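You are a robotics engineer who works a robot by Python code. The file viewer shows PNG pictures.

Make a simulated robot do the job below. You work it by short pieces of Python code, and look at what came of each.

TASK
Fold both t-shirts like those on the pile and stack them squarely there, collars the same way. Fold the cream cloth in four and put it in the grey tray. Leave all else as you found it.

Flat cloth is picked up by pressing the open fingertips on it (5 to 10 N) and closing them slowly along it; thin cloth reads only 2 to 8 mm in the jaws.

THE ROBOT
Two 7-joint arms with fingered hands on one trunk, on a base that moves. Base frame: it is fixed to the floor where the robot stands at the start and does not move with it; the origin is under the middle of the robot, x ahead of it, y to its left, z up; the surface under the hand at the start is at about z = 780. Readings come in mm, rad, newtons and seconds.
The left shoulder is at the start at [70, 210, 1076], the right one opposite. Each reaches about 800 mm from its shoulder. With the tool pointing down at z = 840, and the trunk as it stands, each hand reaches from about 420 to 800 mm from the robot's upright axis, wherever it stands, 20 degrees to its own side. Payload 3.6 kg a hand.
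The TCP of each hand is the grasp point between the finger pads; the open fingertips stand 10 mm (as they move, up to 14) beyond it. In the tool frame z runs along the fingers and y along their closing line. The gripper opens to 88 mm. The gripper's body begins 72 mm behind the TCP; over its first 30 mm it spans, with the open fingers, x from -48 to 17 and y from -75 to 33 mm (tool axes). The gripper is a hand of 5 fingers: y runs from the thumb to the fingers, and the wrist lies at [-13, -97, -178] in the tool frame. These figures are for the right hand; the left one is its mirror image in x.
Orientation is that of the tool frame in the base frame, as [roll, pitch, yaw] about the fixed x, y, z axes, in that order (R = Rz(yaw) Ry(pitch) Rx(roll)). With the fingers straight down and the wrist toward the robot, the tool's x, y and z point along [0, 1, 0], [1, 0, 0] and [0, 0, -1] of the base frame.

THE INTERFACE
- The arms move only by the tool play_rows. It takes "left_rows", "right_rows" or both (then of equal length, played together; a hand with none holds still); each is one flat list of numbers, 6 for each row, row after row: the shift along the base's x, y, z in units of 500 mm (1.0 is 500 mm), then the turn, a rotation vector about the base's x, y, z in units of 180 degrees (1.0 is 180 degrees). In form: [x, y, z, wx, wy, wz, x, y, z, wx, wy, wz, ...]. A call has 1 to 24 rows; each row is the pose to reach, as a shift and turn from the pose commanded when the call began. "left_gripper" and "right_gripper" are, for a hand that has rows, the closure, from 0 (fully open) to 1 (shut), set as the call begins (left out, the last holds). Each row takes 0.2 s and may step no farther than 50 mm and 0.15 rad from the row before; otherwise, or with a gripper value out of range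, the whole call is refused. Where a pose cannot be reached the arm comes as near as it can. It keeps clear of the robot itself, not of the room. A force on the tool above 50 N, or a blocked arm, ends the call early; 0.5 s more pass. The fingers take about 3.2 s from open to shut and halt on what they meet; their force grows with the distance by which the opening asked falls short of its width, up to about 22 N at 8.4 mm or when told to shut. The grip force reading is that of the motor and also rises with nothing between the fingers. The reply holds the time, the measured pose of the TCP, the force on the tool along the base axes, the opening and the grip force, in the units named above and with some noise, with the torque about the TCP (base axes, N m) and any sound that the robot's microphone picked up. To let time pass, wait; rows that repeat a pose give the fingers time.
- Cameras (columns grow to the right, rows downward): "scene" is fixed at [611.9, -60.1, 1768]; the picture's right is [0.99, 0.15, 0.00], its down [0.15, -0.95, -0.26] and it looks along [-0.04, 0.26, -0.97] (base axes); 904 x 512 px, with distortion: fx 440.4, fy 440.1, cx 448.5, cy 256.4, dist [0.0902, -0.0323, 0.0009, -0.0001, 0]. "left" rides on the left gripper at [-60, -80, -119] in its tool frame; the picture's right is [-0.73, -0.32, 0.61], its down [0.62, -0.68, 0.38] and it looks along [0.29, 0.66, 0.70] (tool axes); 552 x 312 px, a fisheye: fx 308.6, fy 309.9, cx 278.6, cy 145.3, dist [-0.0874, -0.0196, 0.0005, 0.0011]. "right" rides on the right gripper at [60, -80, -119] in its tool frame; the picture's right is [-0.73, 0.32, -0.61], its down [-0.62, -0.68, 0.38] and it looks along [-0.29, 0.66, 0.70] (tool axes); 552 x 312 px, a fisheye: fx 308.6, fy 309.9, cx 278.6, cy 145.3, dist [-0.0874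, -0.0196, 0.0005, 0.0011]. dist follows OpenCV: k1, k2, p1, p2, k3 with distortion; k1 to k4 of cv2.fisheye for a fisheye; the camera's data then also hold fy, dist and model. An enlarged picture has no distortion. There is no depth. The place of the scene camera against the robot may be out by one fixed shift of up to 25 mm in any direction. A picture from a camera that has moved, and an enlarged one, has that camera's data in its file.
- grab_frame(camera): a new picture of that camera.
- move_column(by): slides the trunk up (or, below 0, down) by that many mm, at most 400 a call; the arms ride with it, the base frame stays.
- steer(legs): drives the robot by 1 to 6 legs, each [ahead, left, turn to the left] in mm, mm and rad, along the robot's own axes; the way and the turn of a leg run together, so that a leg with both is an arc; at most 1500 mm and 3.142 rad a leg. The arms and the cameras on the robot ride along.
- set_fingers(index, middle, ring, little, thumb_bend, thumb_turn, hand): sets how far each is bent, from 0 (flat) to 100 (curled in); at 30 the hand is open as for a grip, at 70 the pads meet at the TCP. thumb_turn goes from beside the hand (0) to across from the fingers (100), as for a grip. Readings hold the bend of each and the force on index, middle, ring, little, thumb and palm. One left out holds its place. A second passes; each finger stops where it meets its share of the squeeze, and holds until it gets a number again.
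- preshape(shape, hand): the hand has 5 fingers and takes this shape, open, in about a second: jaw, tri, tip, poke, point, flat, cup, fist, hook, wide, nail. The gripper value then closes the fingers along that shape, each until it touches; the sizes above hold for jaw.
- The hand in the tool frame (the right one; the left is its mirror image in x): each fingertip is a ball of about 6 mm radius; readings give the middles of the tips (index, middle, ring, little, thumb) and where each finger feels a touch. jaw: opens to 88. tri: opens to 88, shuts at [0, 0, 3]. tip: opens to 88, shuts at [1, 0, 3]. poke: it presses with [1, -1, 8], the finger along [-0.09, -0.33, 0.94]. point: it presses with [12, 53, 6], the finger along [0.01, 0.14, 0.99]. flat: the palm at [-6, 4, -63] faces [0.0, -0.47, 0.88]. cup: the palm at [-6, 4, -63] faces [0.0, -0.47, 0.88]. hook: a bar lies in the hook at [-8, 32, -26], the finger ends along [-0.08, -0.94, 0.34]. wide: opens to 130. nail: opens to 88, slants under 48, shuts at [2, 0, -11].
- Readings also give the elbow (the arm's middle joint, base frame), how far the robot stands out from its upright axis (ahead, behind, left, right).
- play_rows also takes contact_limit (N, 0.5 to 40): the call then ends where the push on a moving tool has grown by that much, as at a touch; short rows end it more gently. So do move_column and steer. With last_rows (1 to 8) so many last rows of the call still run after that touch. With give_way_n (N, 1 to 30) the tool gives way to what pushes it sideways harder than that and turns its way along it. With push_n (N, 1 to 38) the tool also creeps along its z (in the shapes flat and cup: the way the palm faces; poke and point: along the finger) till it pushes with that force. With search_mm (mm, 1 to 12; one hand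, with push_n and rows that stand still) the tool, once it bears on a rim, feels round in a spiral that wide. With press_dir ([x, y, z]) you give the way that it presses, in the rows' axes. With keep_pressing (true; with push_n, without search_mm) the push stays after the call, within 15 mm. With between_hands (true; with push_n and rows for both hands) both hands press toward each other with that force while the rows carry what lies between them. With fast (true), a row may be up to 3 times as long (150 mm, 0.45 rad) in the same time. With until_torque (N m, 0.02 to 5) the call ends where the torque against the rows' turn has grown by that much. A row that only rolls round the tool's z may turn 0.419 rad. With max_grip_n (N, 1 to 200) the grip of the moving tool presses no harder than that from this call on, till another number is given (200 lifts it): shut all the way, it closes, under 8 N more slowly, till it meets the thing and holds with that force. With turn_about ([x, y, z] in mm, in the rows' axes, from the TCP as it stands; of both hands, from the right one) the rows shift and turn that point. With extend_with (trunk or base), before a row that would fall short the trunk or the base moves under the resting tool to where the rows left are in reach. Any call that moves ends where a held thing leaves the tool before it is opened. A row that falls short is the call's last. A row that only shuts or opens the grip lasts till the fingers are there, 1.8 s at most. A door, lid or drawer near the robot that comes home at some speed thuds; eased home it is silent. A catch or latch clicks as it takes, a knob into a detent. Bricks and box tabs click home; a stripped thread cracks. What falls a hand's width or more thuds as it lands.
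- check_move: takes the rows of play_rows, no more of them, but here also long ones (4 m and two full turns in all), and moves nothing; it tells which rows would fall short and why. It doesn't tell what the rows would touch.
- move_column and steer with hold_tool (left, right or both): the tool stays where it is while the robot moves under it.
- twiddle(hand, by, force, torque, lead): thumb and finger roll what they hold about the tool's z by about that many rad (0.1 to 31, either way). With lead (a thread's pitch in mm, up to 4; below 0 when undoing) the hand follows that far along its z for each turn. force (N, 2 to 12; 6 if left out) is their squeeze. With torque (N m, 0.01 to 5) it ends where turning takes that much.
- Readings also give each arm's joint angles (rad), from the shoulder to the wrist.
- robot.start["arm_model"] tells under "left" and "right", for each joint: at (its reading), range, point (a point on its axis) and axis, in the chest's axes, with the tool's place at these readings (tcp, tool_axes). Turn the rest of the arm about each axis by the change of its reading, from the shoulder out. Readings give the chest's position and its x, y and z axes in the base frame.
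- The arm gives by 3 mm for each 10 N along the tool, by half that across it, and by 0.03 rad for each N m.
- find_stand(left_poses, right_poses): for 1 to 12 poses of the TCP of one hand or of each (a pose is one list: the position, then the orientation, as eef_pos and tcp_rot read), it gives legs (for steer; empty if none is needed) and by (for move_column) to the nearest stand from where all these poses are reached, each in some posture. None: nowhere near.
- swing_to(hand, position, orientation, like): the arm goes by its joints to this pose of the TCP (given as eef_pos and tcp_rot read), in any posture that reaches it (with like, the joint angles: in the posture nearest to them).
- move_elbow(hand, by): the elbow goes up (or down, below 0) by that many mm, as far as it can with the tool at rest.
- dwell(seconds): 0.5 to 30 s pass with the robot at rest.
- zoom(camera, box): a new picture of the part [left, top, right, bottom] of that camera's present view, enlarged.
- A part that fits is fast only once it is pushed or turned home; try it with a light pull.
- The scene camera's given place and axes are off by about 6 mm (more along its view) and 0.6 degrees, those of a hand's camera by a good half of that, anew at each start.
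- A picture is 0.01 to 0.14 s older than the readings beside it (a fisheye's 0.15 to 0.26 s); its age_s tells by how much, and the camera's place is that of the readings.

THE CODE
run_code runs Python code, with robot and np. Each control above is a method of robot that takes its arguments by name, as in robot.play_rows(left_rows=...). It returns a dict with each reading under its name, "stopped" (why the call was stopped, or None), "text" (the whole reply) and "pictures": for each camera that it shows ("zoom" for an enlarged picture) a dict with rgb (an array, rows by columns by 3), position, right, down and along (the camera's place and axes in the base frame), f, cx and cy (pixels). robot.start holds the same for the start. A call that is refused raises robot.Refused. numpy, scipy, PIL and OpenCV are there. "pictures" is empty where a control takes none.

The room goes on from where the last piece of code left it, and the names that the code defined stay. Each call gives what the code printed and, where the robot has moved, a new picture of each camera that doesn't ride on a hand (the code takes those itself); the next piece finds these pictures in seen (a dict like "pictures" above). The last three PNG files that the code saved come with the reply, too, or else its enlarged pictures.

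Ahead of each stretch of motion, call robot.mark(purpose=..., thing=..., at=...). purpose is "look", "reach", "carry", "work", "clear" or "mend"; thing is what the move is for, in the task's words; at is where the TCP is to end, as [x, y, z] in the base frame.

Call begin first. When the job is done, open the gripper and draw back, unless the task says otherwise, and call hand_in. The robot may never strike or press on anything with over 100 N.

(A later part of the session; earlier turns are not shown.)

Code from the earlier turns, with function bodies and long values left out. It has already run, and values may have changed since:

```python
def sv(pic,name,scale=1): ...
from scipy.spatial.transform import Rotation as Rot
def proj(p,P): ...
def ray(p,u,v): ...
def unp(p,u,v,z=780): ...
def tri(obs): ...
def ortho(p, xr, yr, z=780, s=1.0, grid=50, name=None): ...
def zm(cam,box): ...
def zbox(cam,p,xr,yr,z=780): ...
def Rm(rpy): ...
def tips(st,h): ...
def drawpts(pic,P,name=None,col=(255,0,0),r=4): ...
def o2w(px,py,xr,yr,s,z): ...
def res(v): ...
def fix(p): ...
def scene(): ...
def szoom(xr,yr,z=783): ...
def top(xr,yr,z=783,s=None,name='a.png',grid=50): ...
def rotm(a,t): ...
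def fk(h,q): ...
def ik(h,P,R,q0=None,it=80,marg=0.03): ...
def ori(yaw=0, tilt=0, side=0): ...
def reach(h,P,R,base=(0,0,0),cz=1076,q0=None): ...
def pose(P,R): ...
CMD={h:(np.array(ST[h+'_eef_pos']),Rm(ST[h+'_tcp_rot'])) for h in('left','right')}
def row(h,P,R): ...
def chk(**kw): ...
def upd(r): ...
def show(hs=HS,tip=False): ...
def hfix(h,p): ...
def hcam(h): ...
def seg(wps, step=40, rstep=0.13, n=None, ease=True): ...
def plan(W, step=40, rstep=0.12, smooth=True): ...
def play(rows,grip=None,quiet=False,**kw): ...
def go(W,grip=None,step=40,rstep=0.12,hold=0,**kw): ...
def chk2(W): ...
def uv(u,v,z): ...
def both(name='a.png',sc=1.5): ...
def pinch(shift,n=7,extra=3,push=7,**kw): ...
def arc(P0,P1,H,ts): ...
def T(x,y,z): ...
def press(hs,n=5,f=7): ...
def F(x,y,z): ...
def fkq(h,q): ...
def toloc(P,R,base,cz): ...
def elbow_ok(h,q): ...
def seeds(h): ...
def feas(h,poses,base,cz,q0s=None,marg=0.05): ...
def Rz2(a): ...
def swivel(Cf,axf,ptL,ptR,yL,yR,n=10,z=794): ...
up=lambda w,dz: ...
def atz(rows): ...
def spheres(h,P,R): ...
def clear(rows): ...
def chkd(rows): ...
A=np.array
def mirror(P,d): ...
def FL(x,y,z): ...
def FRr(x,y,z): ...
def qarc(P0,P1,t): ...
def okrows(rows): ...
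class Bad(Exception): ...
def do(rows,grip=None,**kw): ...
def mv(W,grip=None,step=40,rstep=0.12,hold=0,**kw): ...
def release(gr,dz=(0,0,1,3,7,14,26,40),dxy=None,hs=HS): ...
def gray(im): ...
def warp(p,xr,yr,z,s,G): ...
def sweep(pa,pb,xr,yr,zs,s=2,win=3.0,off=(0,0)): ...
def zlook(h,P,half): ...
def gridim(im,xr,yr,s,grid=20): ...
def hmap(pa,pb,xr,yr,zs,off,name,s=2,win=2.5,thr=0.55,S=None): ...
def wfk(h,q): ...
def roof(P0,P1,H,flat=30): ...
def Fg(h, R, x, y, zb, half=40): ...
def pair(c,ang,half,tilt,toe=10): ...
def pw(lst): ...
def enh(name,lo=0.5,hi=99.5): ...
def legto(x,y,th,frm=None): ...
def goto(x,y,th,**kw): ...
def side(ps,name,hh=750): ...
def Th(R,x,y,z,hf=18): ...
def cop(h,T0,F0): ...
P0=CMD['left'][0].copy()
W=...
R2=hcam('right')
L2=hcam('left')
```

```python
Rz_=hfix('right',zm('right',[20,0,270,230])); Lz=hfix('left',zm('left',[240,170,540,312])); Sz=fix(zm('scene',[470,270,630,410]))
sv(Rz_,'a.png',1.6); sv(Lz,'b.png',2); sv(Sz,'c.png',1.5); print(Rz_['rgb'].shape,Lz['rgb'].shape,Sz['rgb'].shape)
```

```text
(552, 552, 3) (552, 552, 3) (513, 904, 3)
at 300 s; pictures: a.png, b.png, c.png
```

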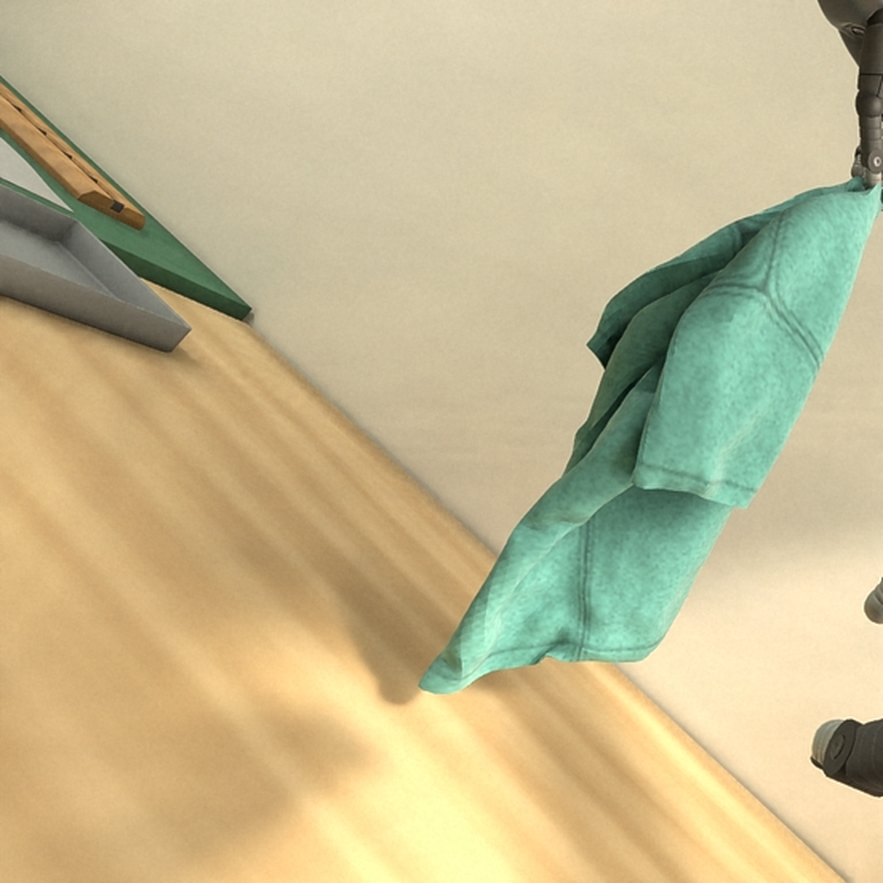

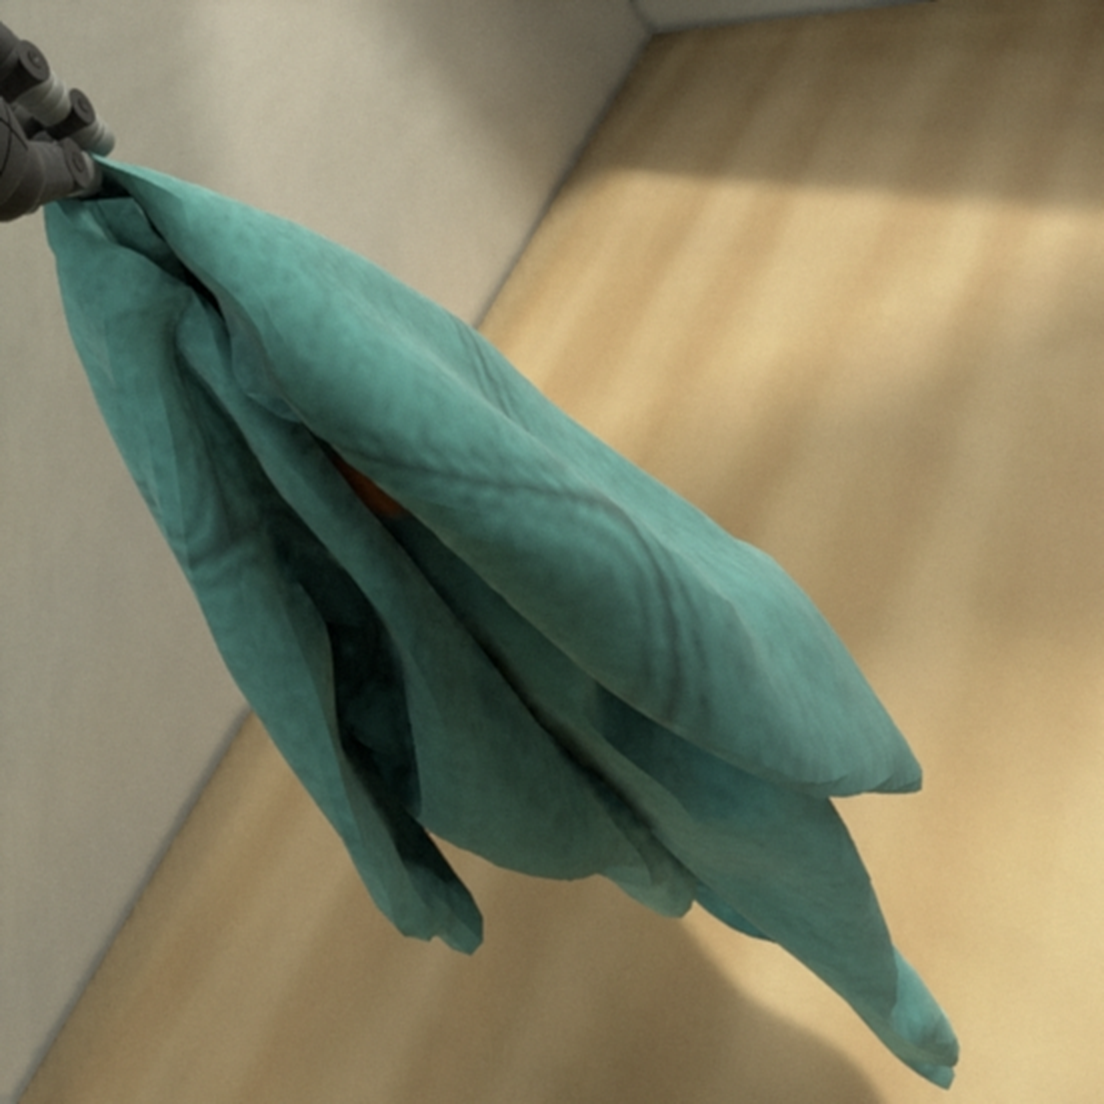

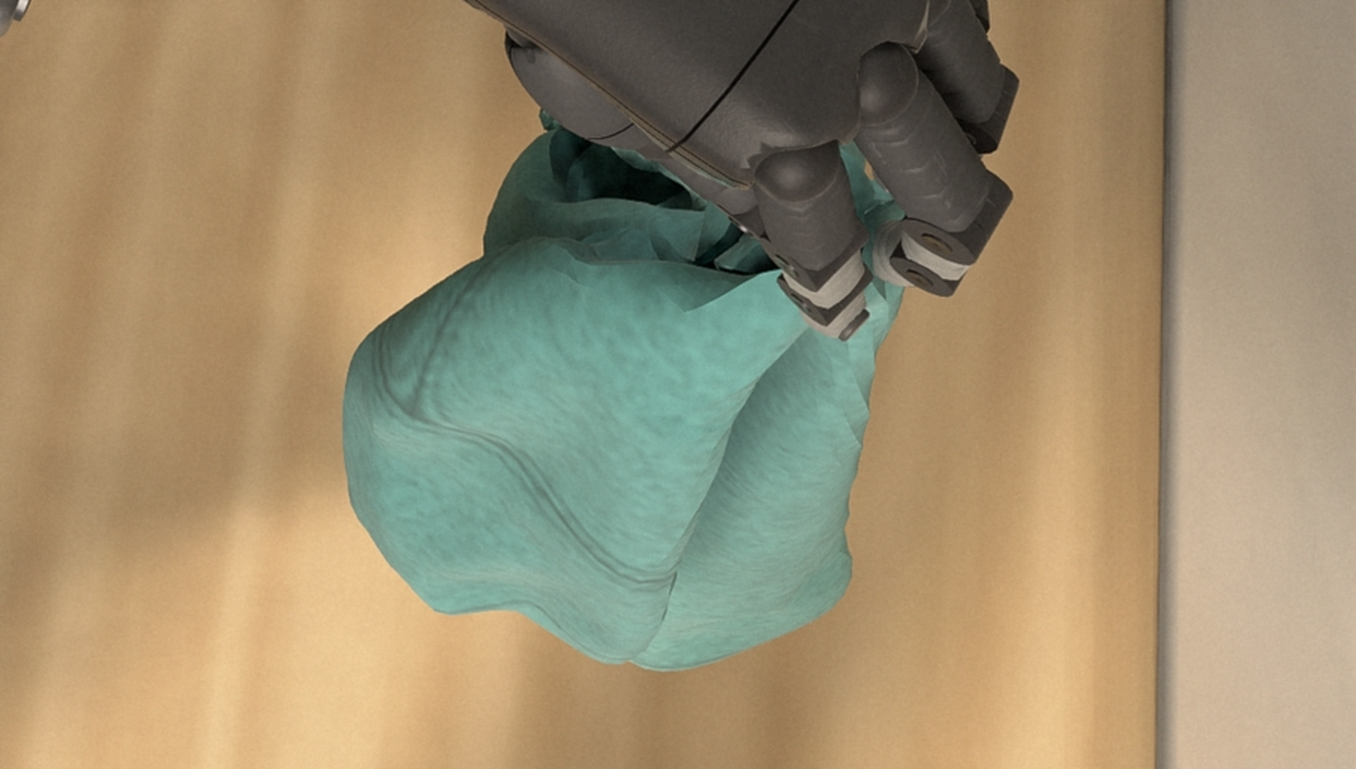

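```python
J,e=tri([(Rz_,765/1.6,290/1.6),(Lz,597/2,497/2),(Sz,418/1.5,420/1.5)]); print('J',J.round(1),np.round(e,1))
J2,e=tri([(Rz_,765/1.6,290/1.6),(Lz,597/2,497/2)]); print('J hands',J2.round(1),np.round(e,1))
for n,o in [('back pleat',[(Rz_,822/1.6,362/1.6),(Sz,676/1.5,577/1.5)]),('cuff near',[(Rz_,634/1.6,486/1.6),(Lz,920/2,790/2)]),('hem low',[(Rz_,424/1.6,688/1.6),(Lz,952/2,1085/2)]),('other cuff',[(Rz_,587/1.6,345/1.6),(Lz,410/2,935/2)])]:
    X,e=tri(o); print(n,X.round(1),np.round(e,1))
Rz2=zlook('right',J2,40); Lz2=zlook('left',J2,55); side([Rz2,Lz2],'a.png'); enh('a.png')
print(Rz_['position'],Lz['position'])
```

```text
J [ 665.7    3.9 1160.6] [0.5 1.2 1. ]
J hands [ 665.8    3.3 1160.4] [0.7 0.7]
back pleat [ 727.6  -20.9 1163.1] [0.4 0.4]
cuff near [ 665.8  -12.8 1018. ] [1.6 1.6]
hem low [701.5  31.6 817.7] [1.5 1.5]
other cuff [ 709.4  115.4 1063.5] [0.6 0.6]
[ 382.402 -209.609 1072.345] [ 580.023   45.993 1328.146]
at 300 s; pictures: a.png
```

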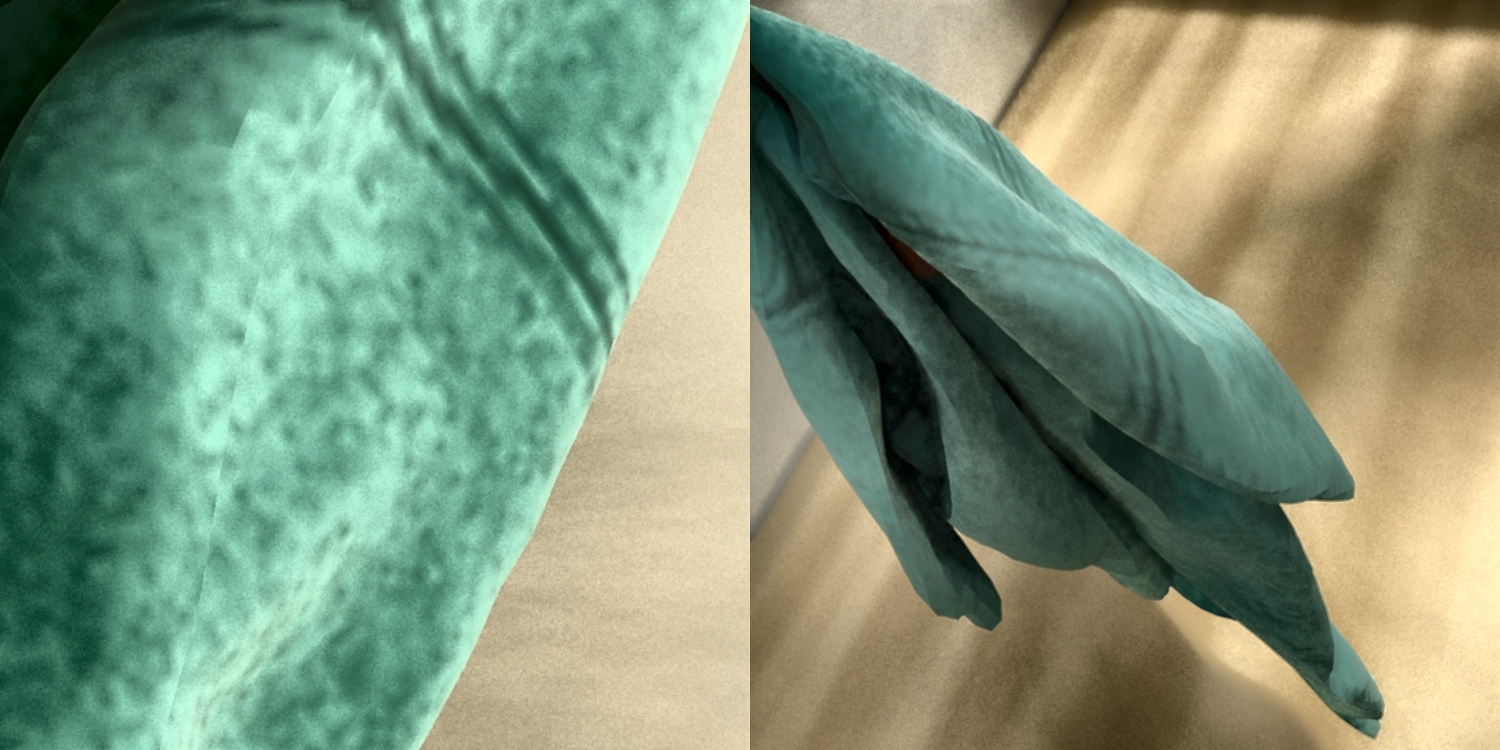

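```python
def curve3(pa,A_,sa,pb,B_,sb):
    B_=A(B_,float)/sb; t=np.linspace(0,len(B_)-1,300); Bd=np.c_[np.interp(t,range(len(B_)),B_[:,0]),np.interp(t,range(len(B_)),B_[:,1])]
    for u,v in A(A_,float)/sa:
        res=[tri([(pa,u,v),(pb,*b)]) for b in Bd]; i=int(np.argmin([r[1][0] for r in res])); print('  ',res[i][0].round(1),round(res[i][1][0],1),i)
print('armhole back'); curve3(Sz,[(418,420),(460,430),(505,455),(560,510),(610,562),(676,577)],1.5,Rz_,[(760,287),(765,290),(778,312),(795,335),(822,362)],1.6)
print('armhole front'); curve3(Lz,[(597,497),(635,540),(660,600),(672,690)],2,Rz_,[(768,291),(750,287),(725,287),(703,293)],1.6)
print('shoulder'); curve3(Lz,[(597,497),(520,487),(440,478),(380,462)],2,Sz,[(414,425),(418,420),(425,370),(440,320),(460,285),(487,256)],1.5)
```

```text
armhole back
   [ 665.5    4.9 1159.9] 0.0 55
   [ 675.4    4.  1160.4] 0.0 108
   [ 686.5    0.1 1159.7] 0.0 159
   [ 700.7  -10.4 1158.9] 0.0 231
   [ 713.1  -20.2 1160.2] 0.0 277
   [ 727.6  -20.9 1163.1] 0.4 299
armhole front
   [ 666.1    2.8 1160.7] 0.0 3
   [ 660.7    5.4 1156.1] 0.0 66
   [ 657.4   11.8 1149.5] 0.0 143
   [ 656.7   23.4 1137.3] 0.0 262
shoulder
   [ 664.5    3.6 1163.9] 0.0 17
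   [ 663.3   16.2 1186.3] 0.0 132
   [ 664.7   27.4 1202.9] 0.0 209
   [ 667.9   33.9 1213.2] 0.0 271
at 300 s; pictures: none, as the robot has not moved
```

```python
def frame(z,x):
    z=A(z,float);z/=np.linalg.norm(z); x=A(x,float); x-=z*(x@z); x/=np.linalg.norm(x); return np.c_[x,np.cross(z,x),z]
RJ=frame([0.68,0.67,-0.30],[0,0.40,0.9]); print(RJ.round(2))
G=J+8*RJ[:,0]
from scipy.spatial.transform import Slerp
Rmid=Slerp([0,1],Rot.from_matrix([CMD['right'][1],RJ]))(0.6).as_matrix()
W={'right':[(A([580,-115,1135.]),Rmid),(G-50*RJ[:,2],RJ)]}
rows=plan(W); chkd(rows)
full=plan({'right':W['right']+[(G+30*RJ[:,2],RJ)]}); chkd(full)
```

```text
[[ 0.    0.73  0.68]
 [ 0.41 -0.62  0.67]
 [ 0.91  0.28 -0.3 ]]
every row is in reach
rows 11 clear (np.float64(102.7), 10)
every row is in reach
rows 13 clear (np.float64(73.1), 12)
at 300 s; pictures: scene
```

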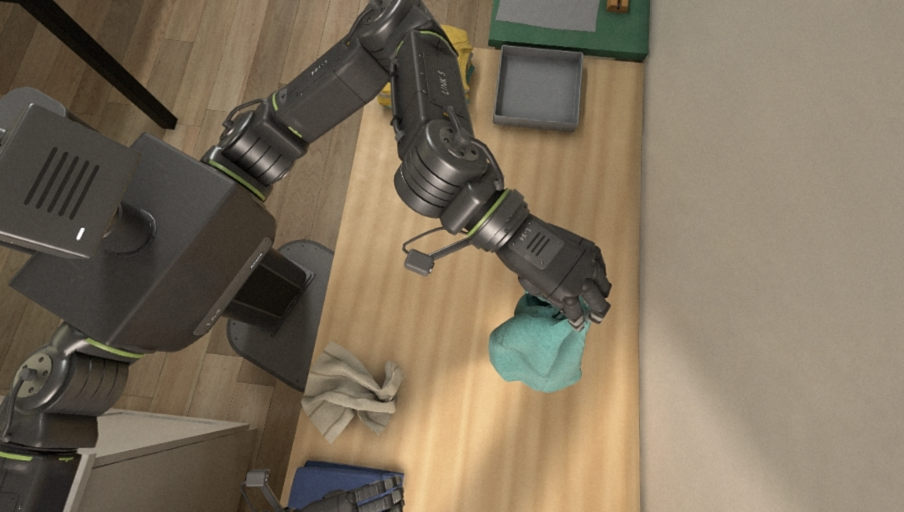

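```python
robot.mark(purpose='reach',thing='teal t-shirt',at=list(G+22*RJ[:,2]))
W={'right':[(A([580,-115,1135.]),Rmid),(G-50*RJ[:,2],RJ),(G+4*RJ[:,2],RJ)]}
r=mv(W,grip={'right':0.3},step=30); show(['right'],tip=True)
Rz2=zlook('right',CMD['right'][0],100); Lz2=zlook('left',CMD['right'][0],70); Sz=fix(zm('scene',[450,280,610,410]))
side([Rz2,Lz2],'a.png'); sv(Sz,'b.png',1.2)
```

```text
t 303.7 stop None base [95.3, 97.5, -0.367] chest z 1078.1
  right [668.9, 8.9, 1166.9] [2.401, -1.147, 1.566] F [0.3, 1.6, 0.1] gap 62.1 gf 0.1 ff [0.0, 0.0, 0.0, 0.1, 0.1, 0.1] q [1.67, 0.35, -1.34, 1.85, 0.39, -1.03, 2.41] el [333.0, -302.0, 1115.0]
    tips [[698.3, -9.8, 1180.6], [698.7, -15.1, 1167.7], [696.0, -23.5, 1156.6], [687.7, -34.1, 1148.0], [642.2, 34.0, 1155.6]]
at 304 s; pictures: scene, a.png, b.png
```

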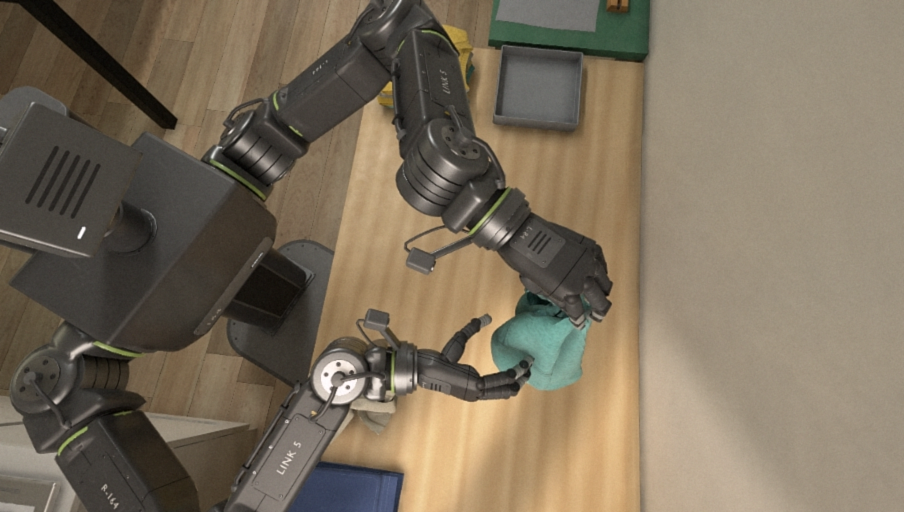

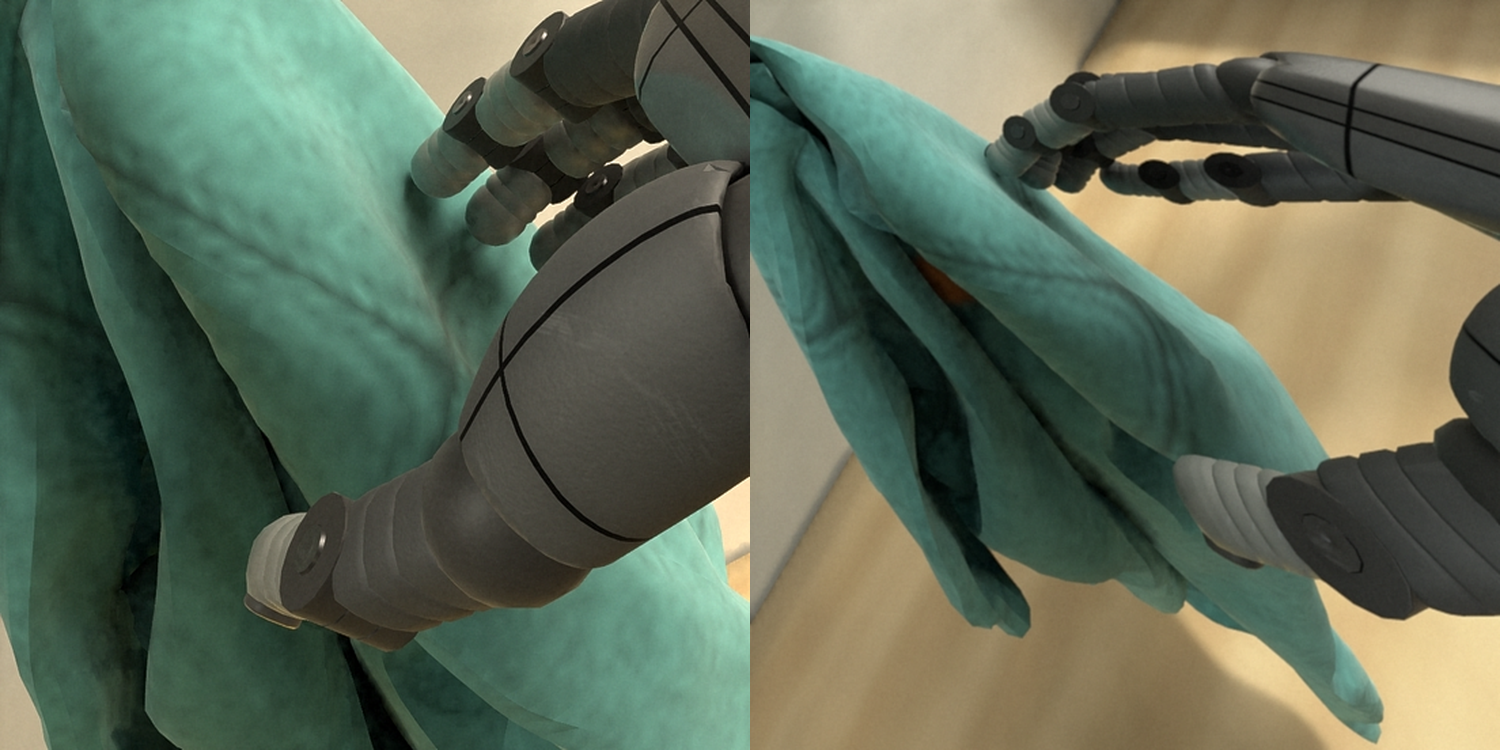

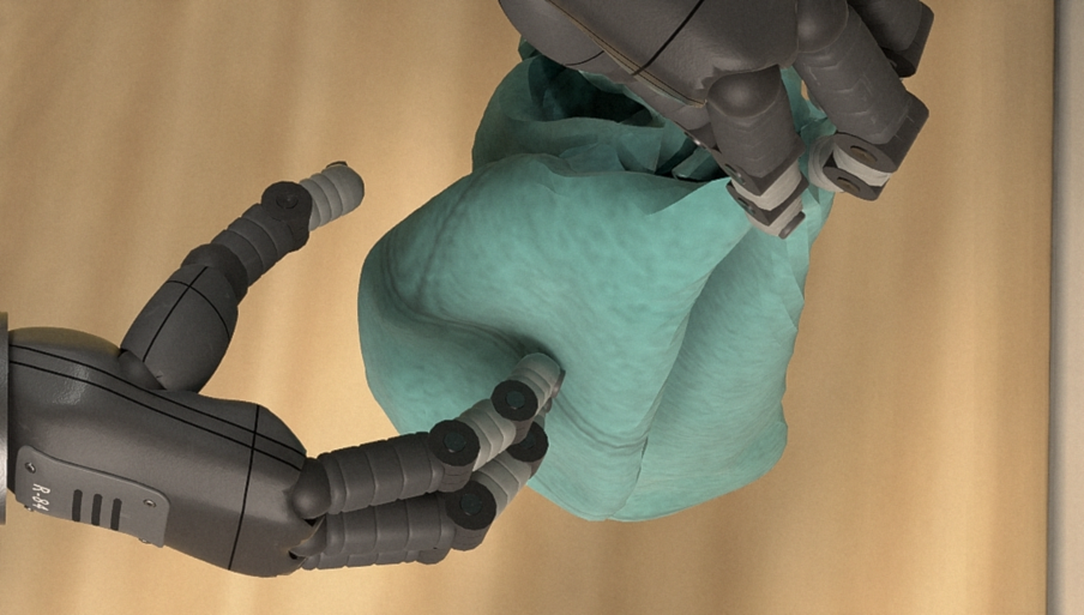

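```python
P0=CMD['right'][0].copy()
rows={'right':[(P0+RJ[:,2]*26*min(1,(i+1)/6)+RJ[:,1]*3*min(1,(i+1)/6),RJ) for i in range(13)]}
r=do(rows,grip={'right':1}); show(['right'],tip=True)
Rz2=zlook('right',CMD['right'][0],100); Lz2=zlook('left',CMD['right'][0],70); Sz=fix(zm('scene',[450,280,610,410]))
side([Rz2,Lz2],'a.png'); sv(Sz,'b.png',1.2)
```

```text
t 307.2 stop None base [95.3, 97.5, -0.367] chest z 1077.1
  right [689.1, 24.4, 1160.0] [2.409, -1.154, 1.56] F [-0.3, 0.8, -0.1] gap 0.0 gf 22.0 ff [0.0, 0.0, 0.1, 0.0, 0.1, 0.0] q [1.67, 0.28, -1.36, 1.75, 0.36, -1.0, 2.43] el [346.0, -284.0, 1112.0]
    tips [[692.5, 27.4, 1164.3], [691.0, 24.4, 1150.6], [687.8, 15.5, 1137.8], [707.4, -17.5, 1139.2], [684.3, 32.7, 1157.0]]
at 308 s; pictures: scene, a.png, b.png
```

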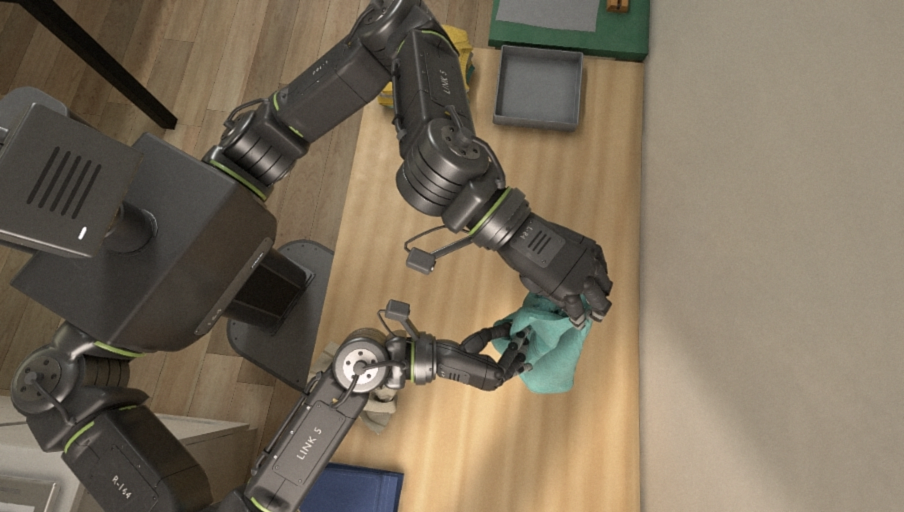

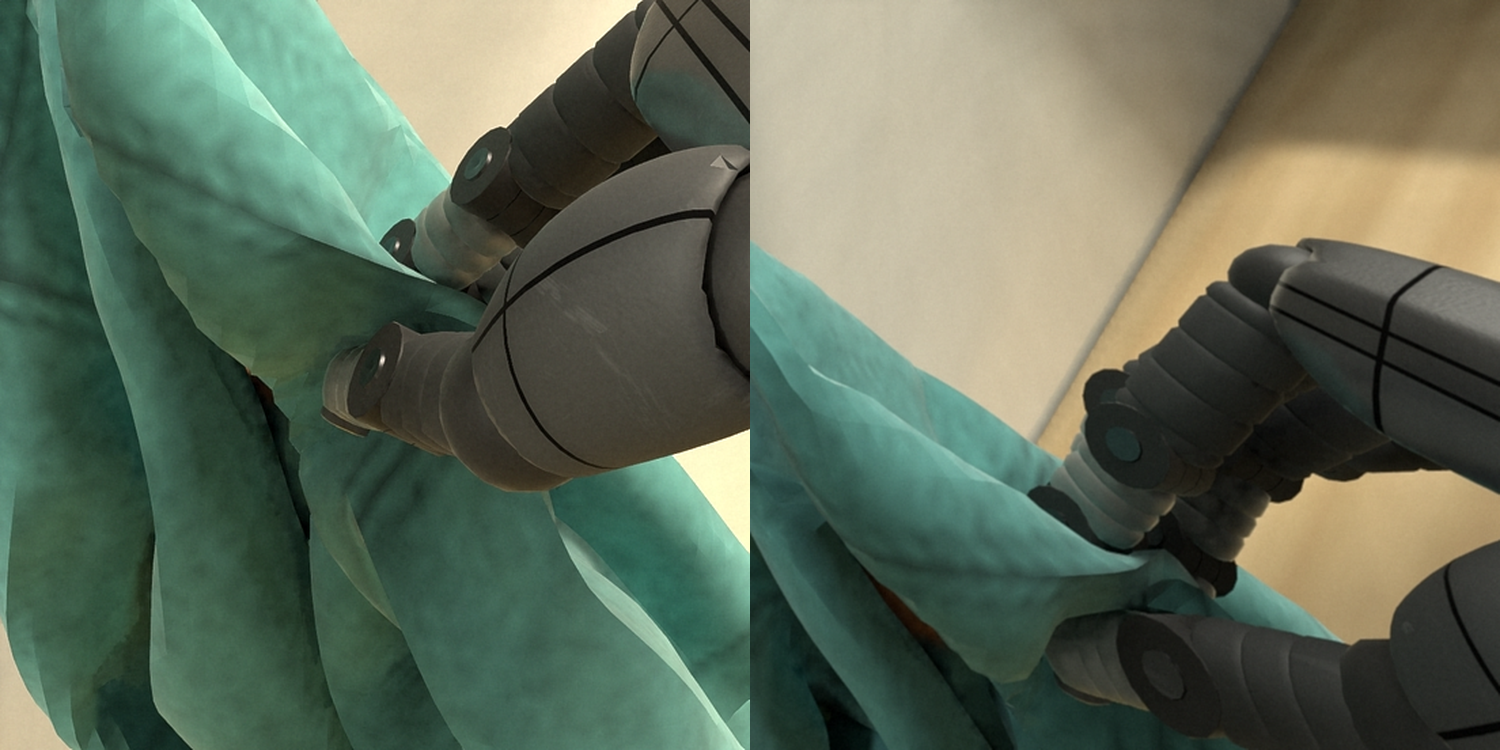

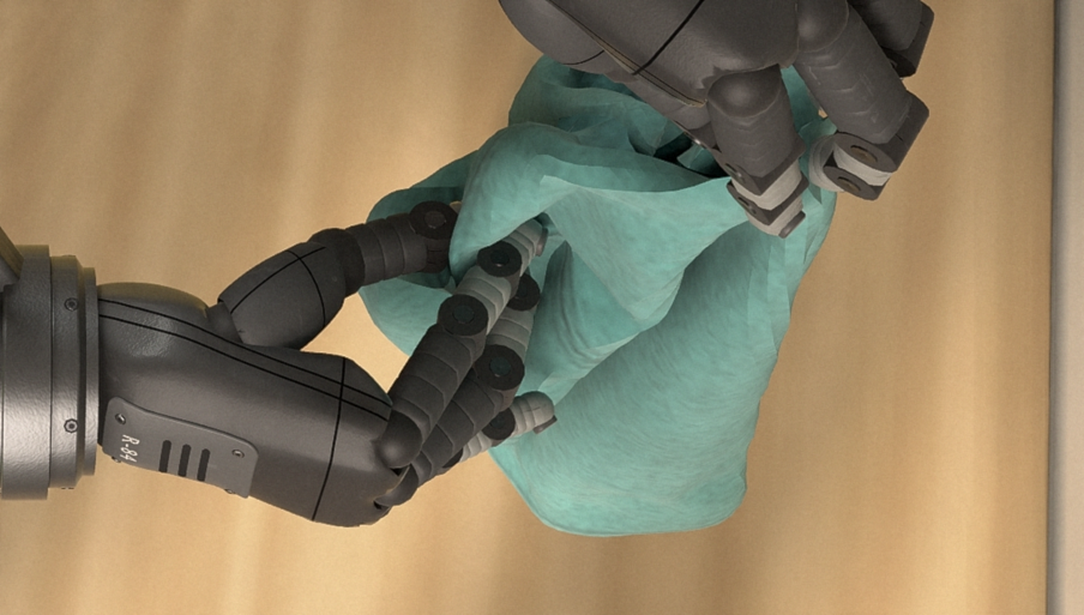

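```python
robot.mark(purpose='work',thing='teal t-shirt',at=[690,-110,1305])
RR=ori(10,40); Sl=Slerp([0,1],Rot.from_matrix([CMD['right'][1],RR]))
W={'right':[(A([686,-25,1178.]),Sl(0.25).as_matrix()),(A([686,-80,1235.]),Sl(0.62).as_matrix()),(A([690,-108,1305.]),RR)],
   'left':[(A([720,33,1288.]),ori(-30,40)),(A([708,38,1284.]),ori(-30,40)),(A([698,40,1280.]),ori(-30,40))]}
rows=plan(W,30); chkd(rows); print([round(np.linalg.norm(a[0]-b[0])) for a,b in zip(rows['left'],rows['right'])])
r=do(rows); show()
Lz=hfix('left',zm('left',[240,170,540,312])); Rz_=hfix('right',zm('right',[12,170,312,312])); side([Lz,Rz_],'a.png')
```

```text
every row is in reach
rows 10 clear (np.float64(72.5), 0)
[132, 130, 128, 127, 127, 129, 132, 137, 143, 150]
t 311.0 stop None base [95.3, 97.5, -0.367] chest z 1077.9
  left [697.9, 39.1, 1280.8] [2.445, -0.004, 1.049] F [-0.9, -3.8, -0.7] gap 0.0 gf 22.2 ff [0.1, 0.0, 0.0, 0.1, 0.0, 0.0] q [2.36, 0.83, -1.68, 1.75, 1.16, -1.03, 0.98] el [465.0, 402.0, 1239.0]
  right [689.7, -107.6, 1304.8] [2.437, -0.001, 1.75] F [0.4, 2.3, -0.7] gap 0.0 gf 22.2 ff [0.1, 0.0, 0.0, 0.0, 0.0, 0.1] q [2.24, 0.38, -1.61, 1.28, 1.45, -0.73, 0.65] el [271.0, -288.0, 1260.0]
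at 313 s; pictures: scene, a.png
```

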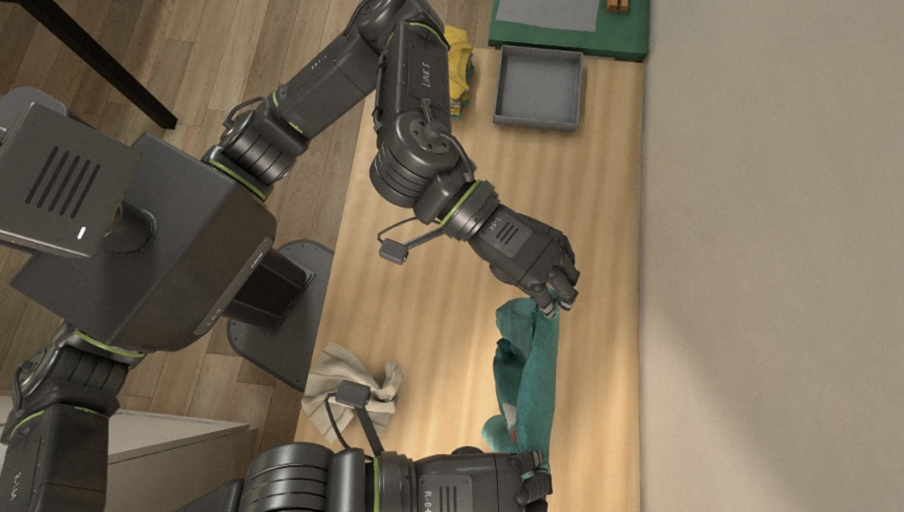

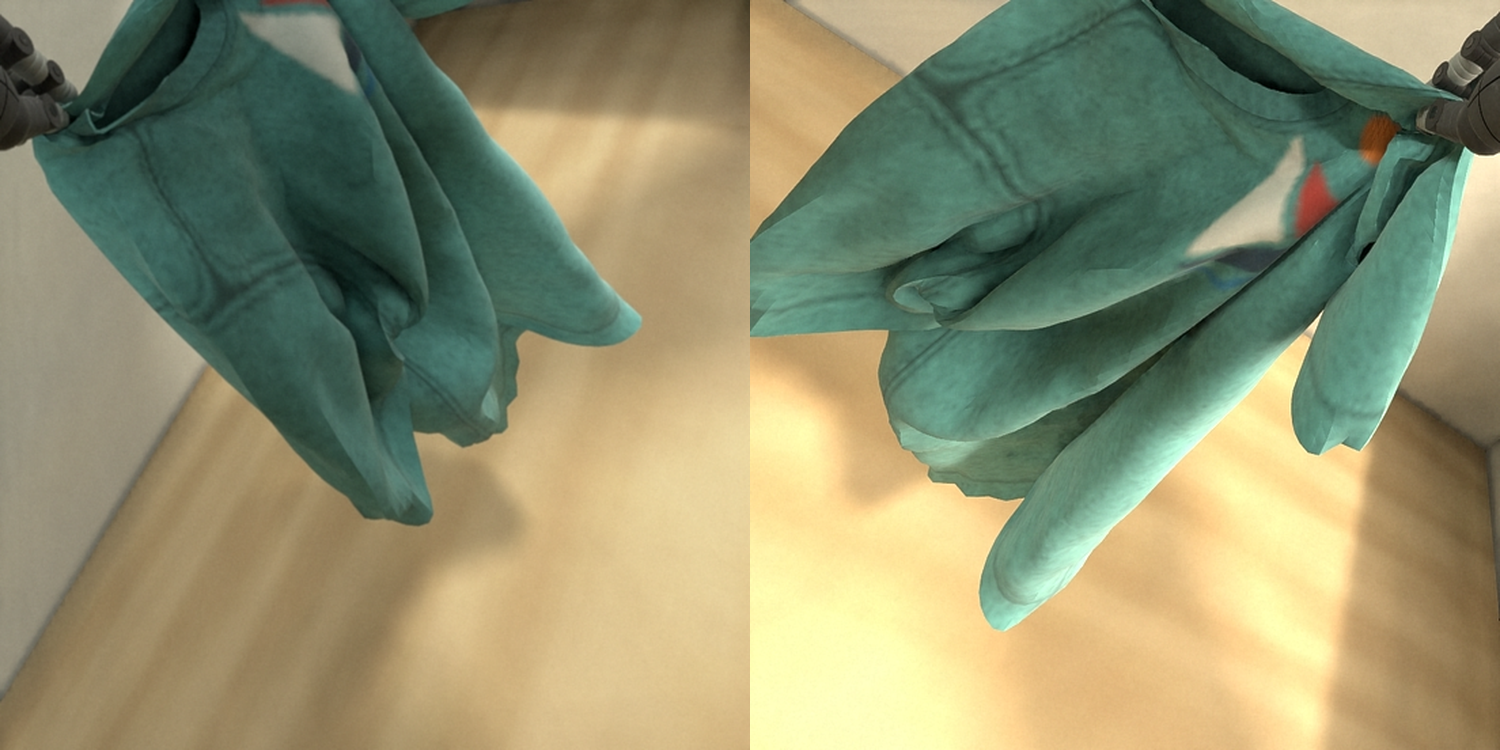

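```python
a=zlook('right',CMD['right'][0]+[0,20,-25],60); b=zlook('left',CMD['right'][0]+[0,20,-40],60); side([a,b],'a.png'); enh('a.png')
both('b.png',1.5)
```

```text
at 313 s; pictures: a.png, b.png
```

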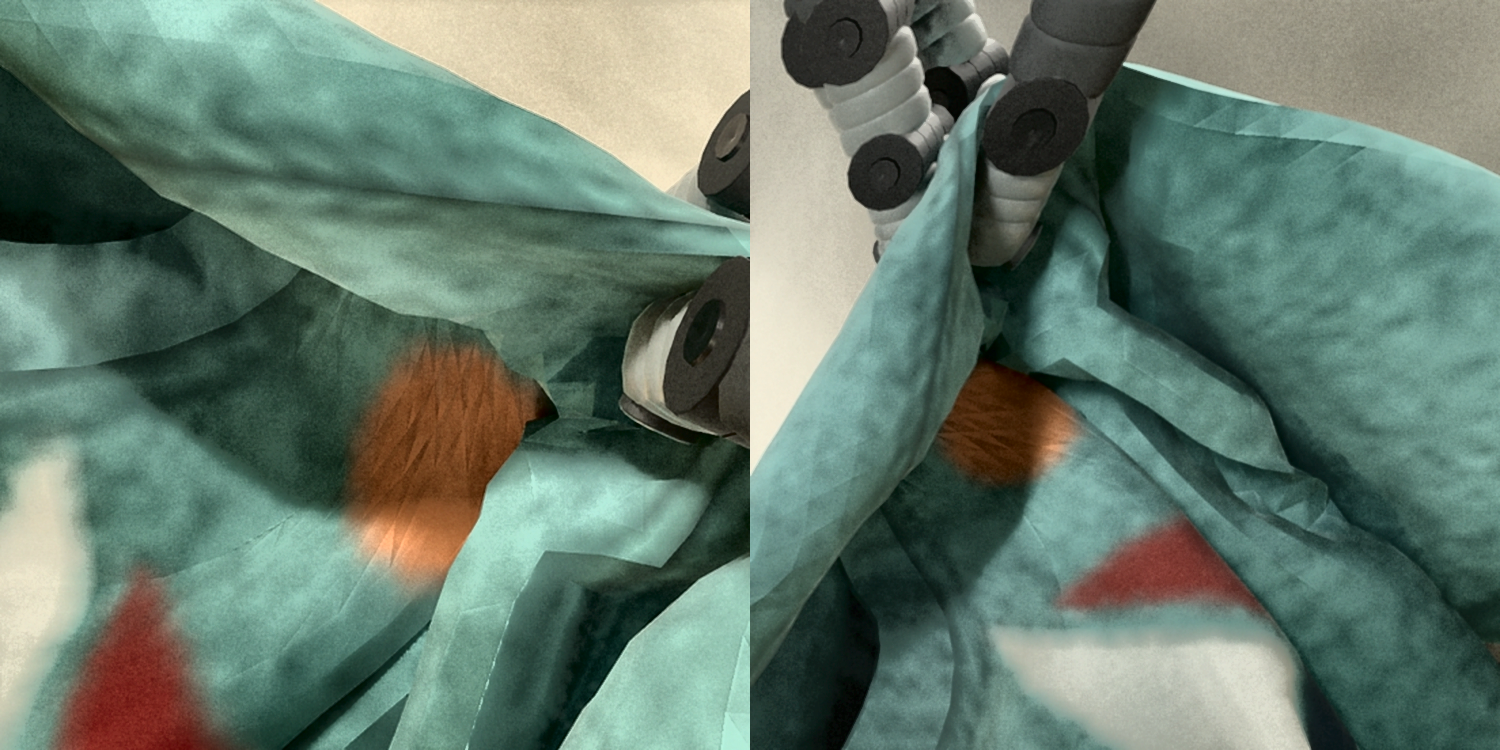

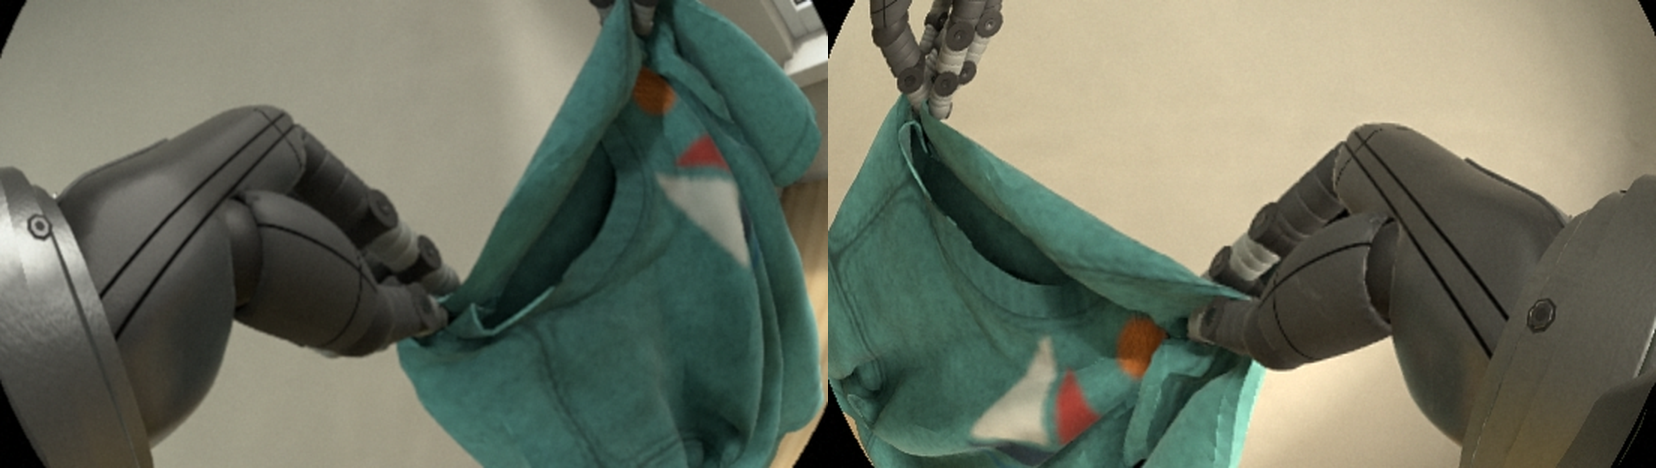

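```python
RLh=frame([0.6,-0.72,-0.3],[0,0.35,-0.93]); Sl=Slerp([0,1],Rot.from_matrix([CMD['left'][1],RLh]))
robot.mark(purpose='reach',thing='teal t-shirt',at=[620,60,1110])
rows1=plan({'left':[(A([698,22,1250.]),Sl(0.15).as_matrix()),(A([696,-5,1218.]),Sl(0.35).as_matrix())]},25); chkd(rows1)
r=do(rows1)
rows2=plan({'left':[(A([692,0,1215.]),Sl(0.42).as_matrix()),(A([655,45,1190.]),Sl(0.65).as_matrix()),(A([610,70,1125.]),Sl(1).as_matrix())]},22); chkd(rows2)
r=do(rows2,grip={'left':0.35}); show()
Lz=hfix('left',zm('left',[200,0,512,312])); Rz_=hfix('right',zm('right',[12,170,312,312])); side([Lz,Rz_],'a.png')
```

```text
every row is in reach
rows 4 clear (np.float64(72.7), 3)
left hand would fall short: row 8 (row 8: joint 4, 6, 7 at its end (1 is at the shoulder); short by 15.0 mm and 0.07 rad; the last pose is in reach with the trunk moved by -50.0 mm; with extend_with the robot looks for a place from which the rows are in reach)
rows 8 clear (np.float64(78.1), 0)
left hand would fall short: row 8 (row 8: joint 4, 6, 7 at its end (1 is at the shoulder); short by 15.0 mm and 0.07 rad; the last pose is in reach with the trunk moved by -50.0 mm; with extend_with the robot looks for a place from which the rows are in reach)
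Traceback (most recent call last):
  File "code116", line 6, in <module>
    r=do(rows2,grip={'left':0.35}); show()
  File "code52", line 11, in do
    if not okrows(rows): raise Bad('not played')
                         ^^^^^^^^^^^^^^^^^^^^^^^
Bad: not played
at 315 s; pictures: scene
```

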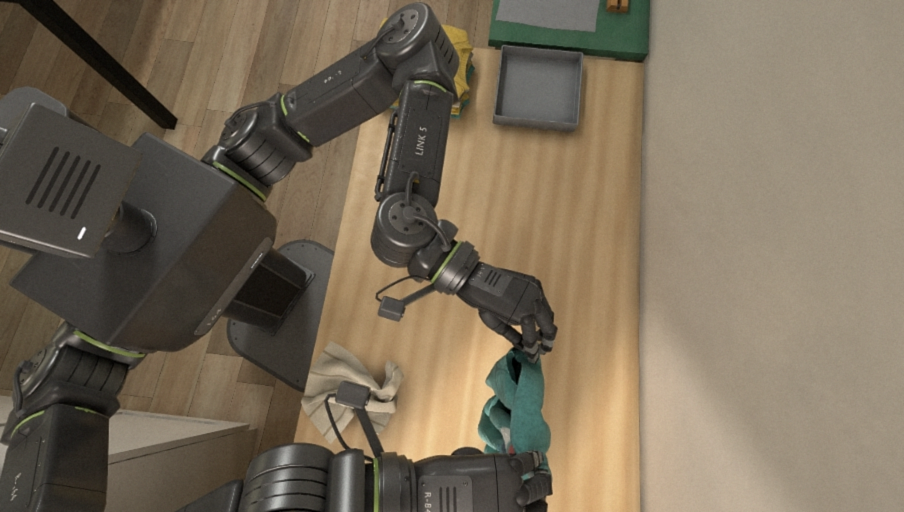

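```python
RL2=frame([0.35,-0.88,-0.3],[0,0.35,-0.93]); Sl=Slerp([0,1],Rot.from_matrix([CMD['left'][1],RL2]))
rows2=plan({'left':[(A([695,-2,1216.]),Sl(0.08).as_matrix()),(A([675,40,1195.]),Sl(0.45).as_matrix()),(A([650,75,1140.]),Sl(1).as_matrix())]},20); chkd(rows2)
r=do(rows2,grip={'left':0.35}); show()
Lz=hfix('left',zm('left',[200,0,512,312])); Rz_=hfix('right',zm('right',[12,170,312,312])); side([Lz,Rz_],'a.png')
```

```text
every row is in reach
rows 8 clear (np.float64(79.3), 0)
t 318.1 stop None base [95.3, 97.5, -0.367] chest z 1078.7
  left [650.4, 74.6, 1139.9] [2.746, 1.24, 1.537] F [0.4, -2.3, -0.7] gap 57.9 gf 0.0 ff [0.0, 0.1, 0.1, 0.0, 0.1, 0.0] q [1.88, 1.24, -1.54, 2.37, 0.59, -1.02, 2.57] el [451.0, 489.0, 1118.0]
  right [689.8, -107.8, 1304.8] [2.436, -0.003, 1.749] F [0.4, 0.3, -0.5] gap 0.0 gf 21.9 ff [0.0, 0.0, 0.0, 0.1, 0.0, 0.1] q [2.24, 0.39, -1.61, 1.28, 1.44, -0.73, 0.65] el [271.0, -289.0, 1260.0]
at 319 s; pictures: scene, a.png
```

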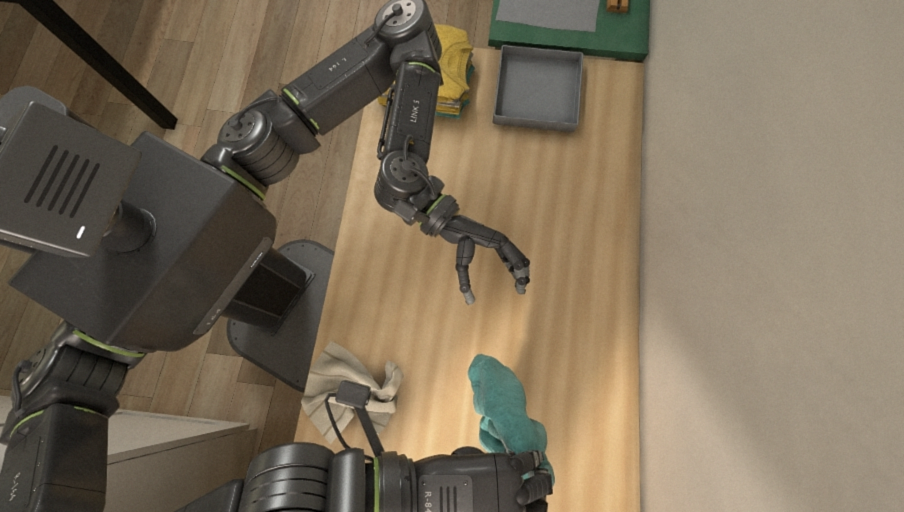

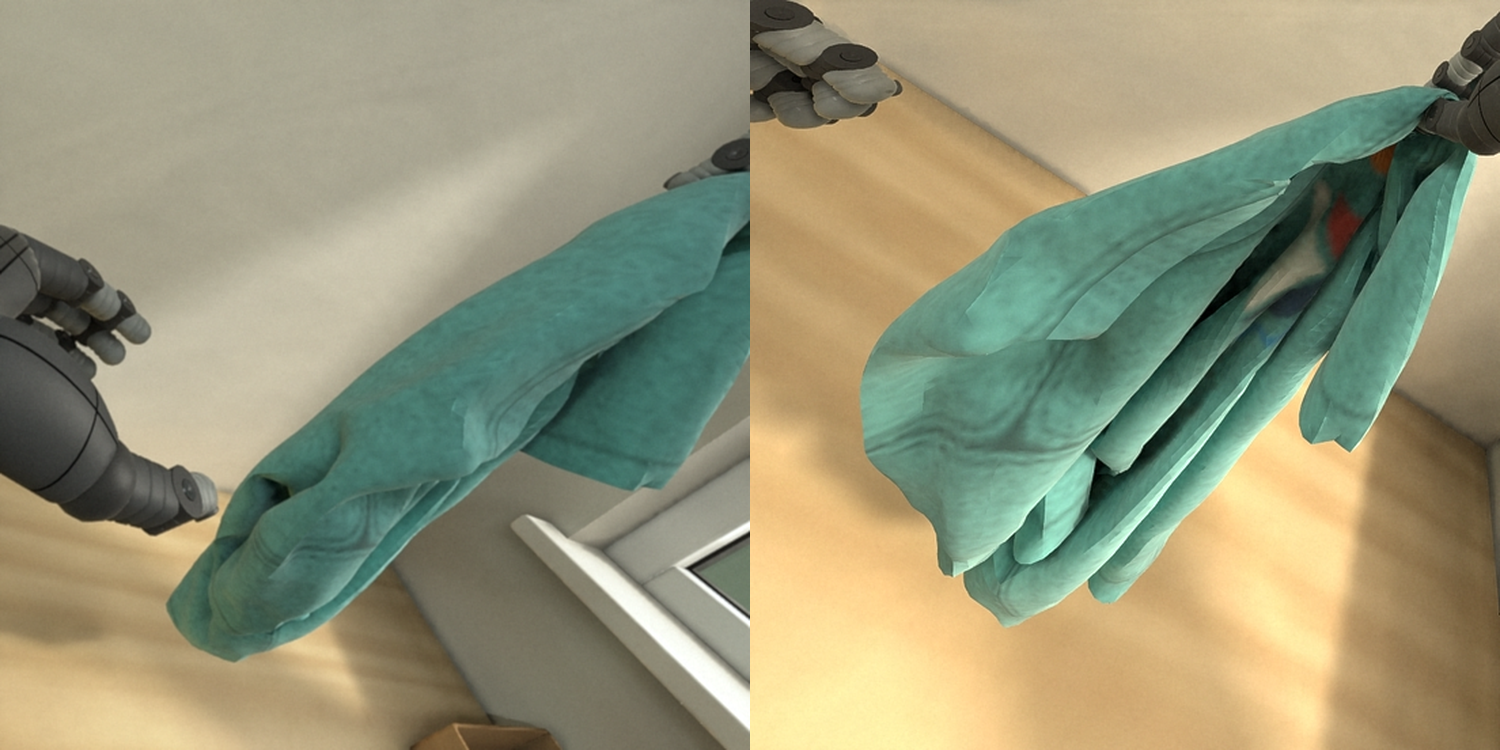

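```python
X0,e=tri([(Lz,300*552/750,550*552/750),(Rz_,(1012-750)*552/750,440*552/750)]); print(X0,e)
def zdir(h,P,half):
    # zoom centred on P, shrinking the box if it would leave the picture
    p=hcam(h); u,v=proj(p,P)[0]; u=np.clip(u,1,551); v=np.clip(v,1,311); hu=min(half,u,552-u); hv=min(half,v,312-v)
    if max(hu,hv)<half: return zlook(h,P,half)
    return hfix(h,zm(h,[u-hu,v-hv,u+hu,v+hv]))
La=zdir('left',X0,70); Ra=zdir('right',X0,70); Sz=fix(zm('scene',[440,335,580,465]))
side([La,Ra],'a.png',828); enh('a.png'); sv(Sz,'b.png',1.5); enh('b.png')
```

```text
[ 662.053  -61.7   1069.676] [2.0038251120533555, 2.00382511205334]
at 319 s; pictures: a.png, b.png
```

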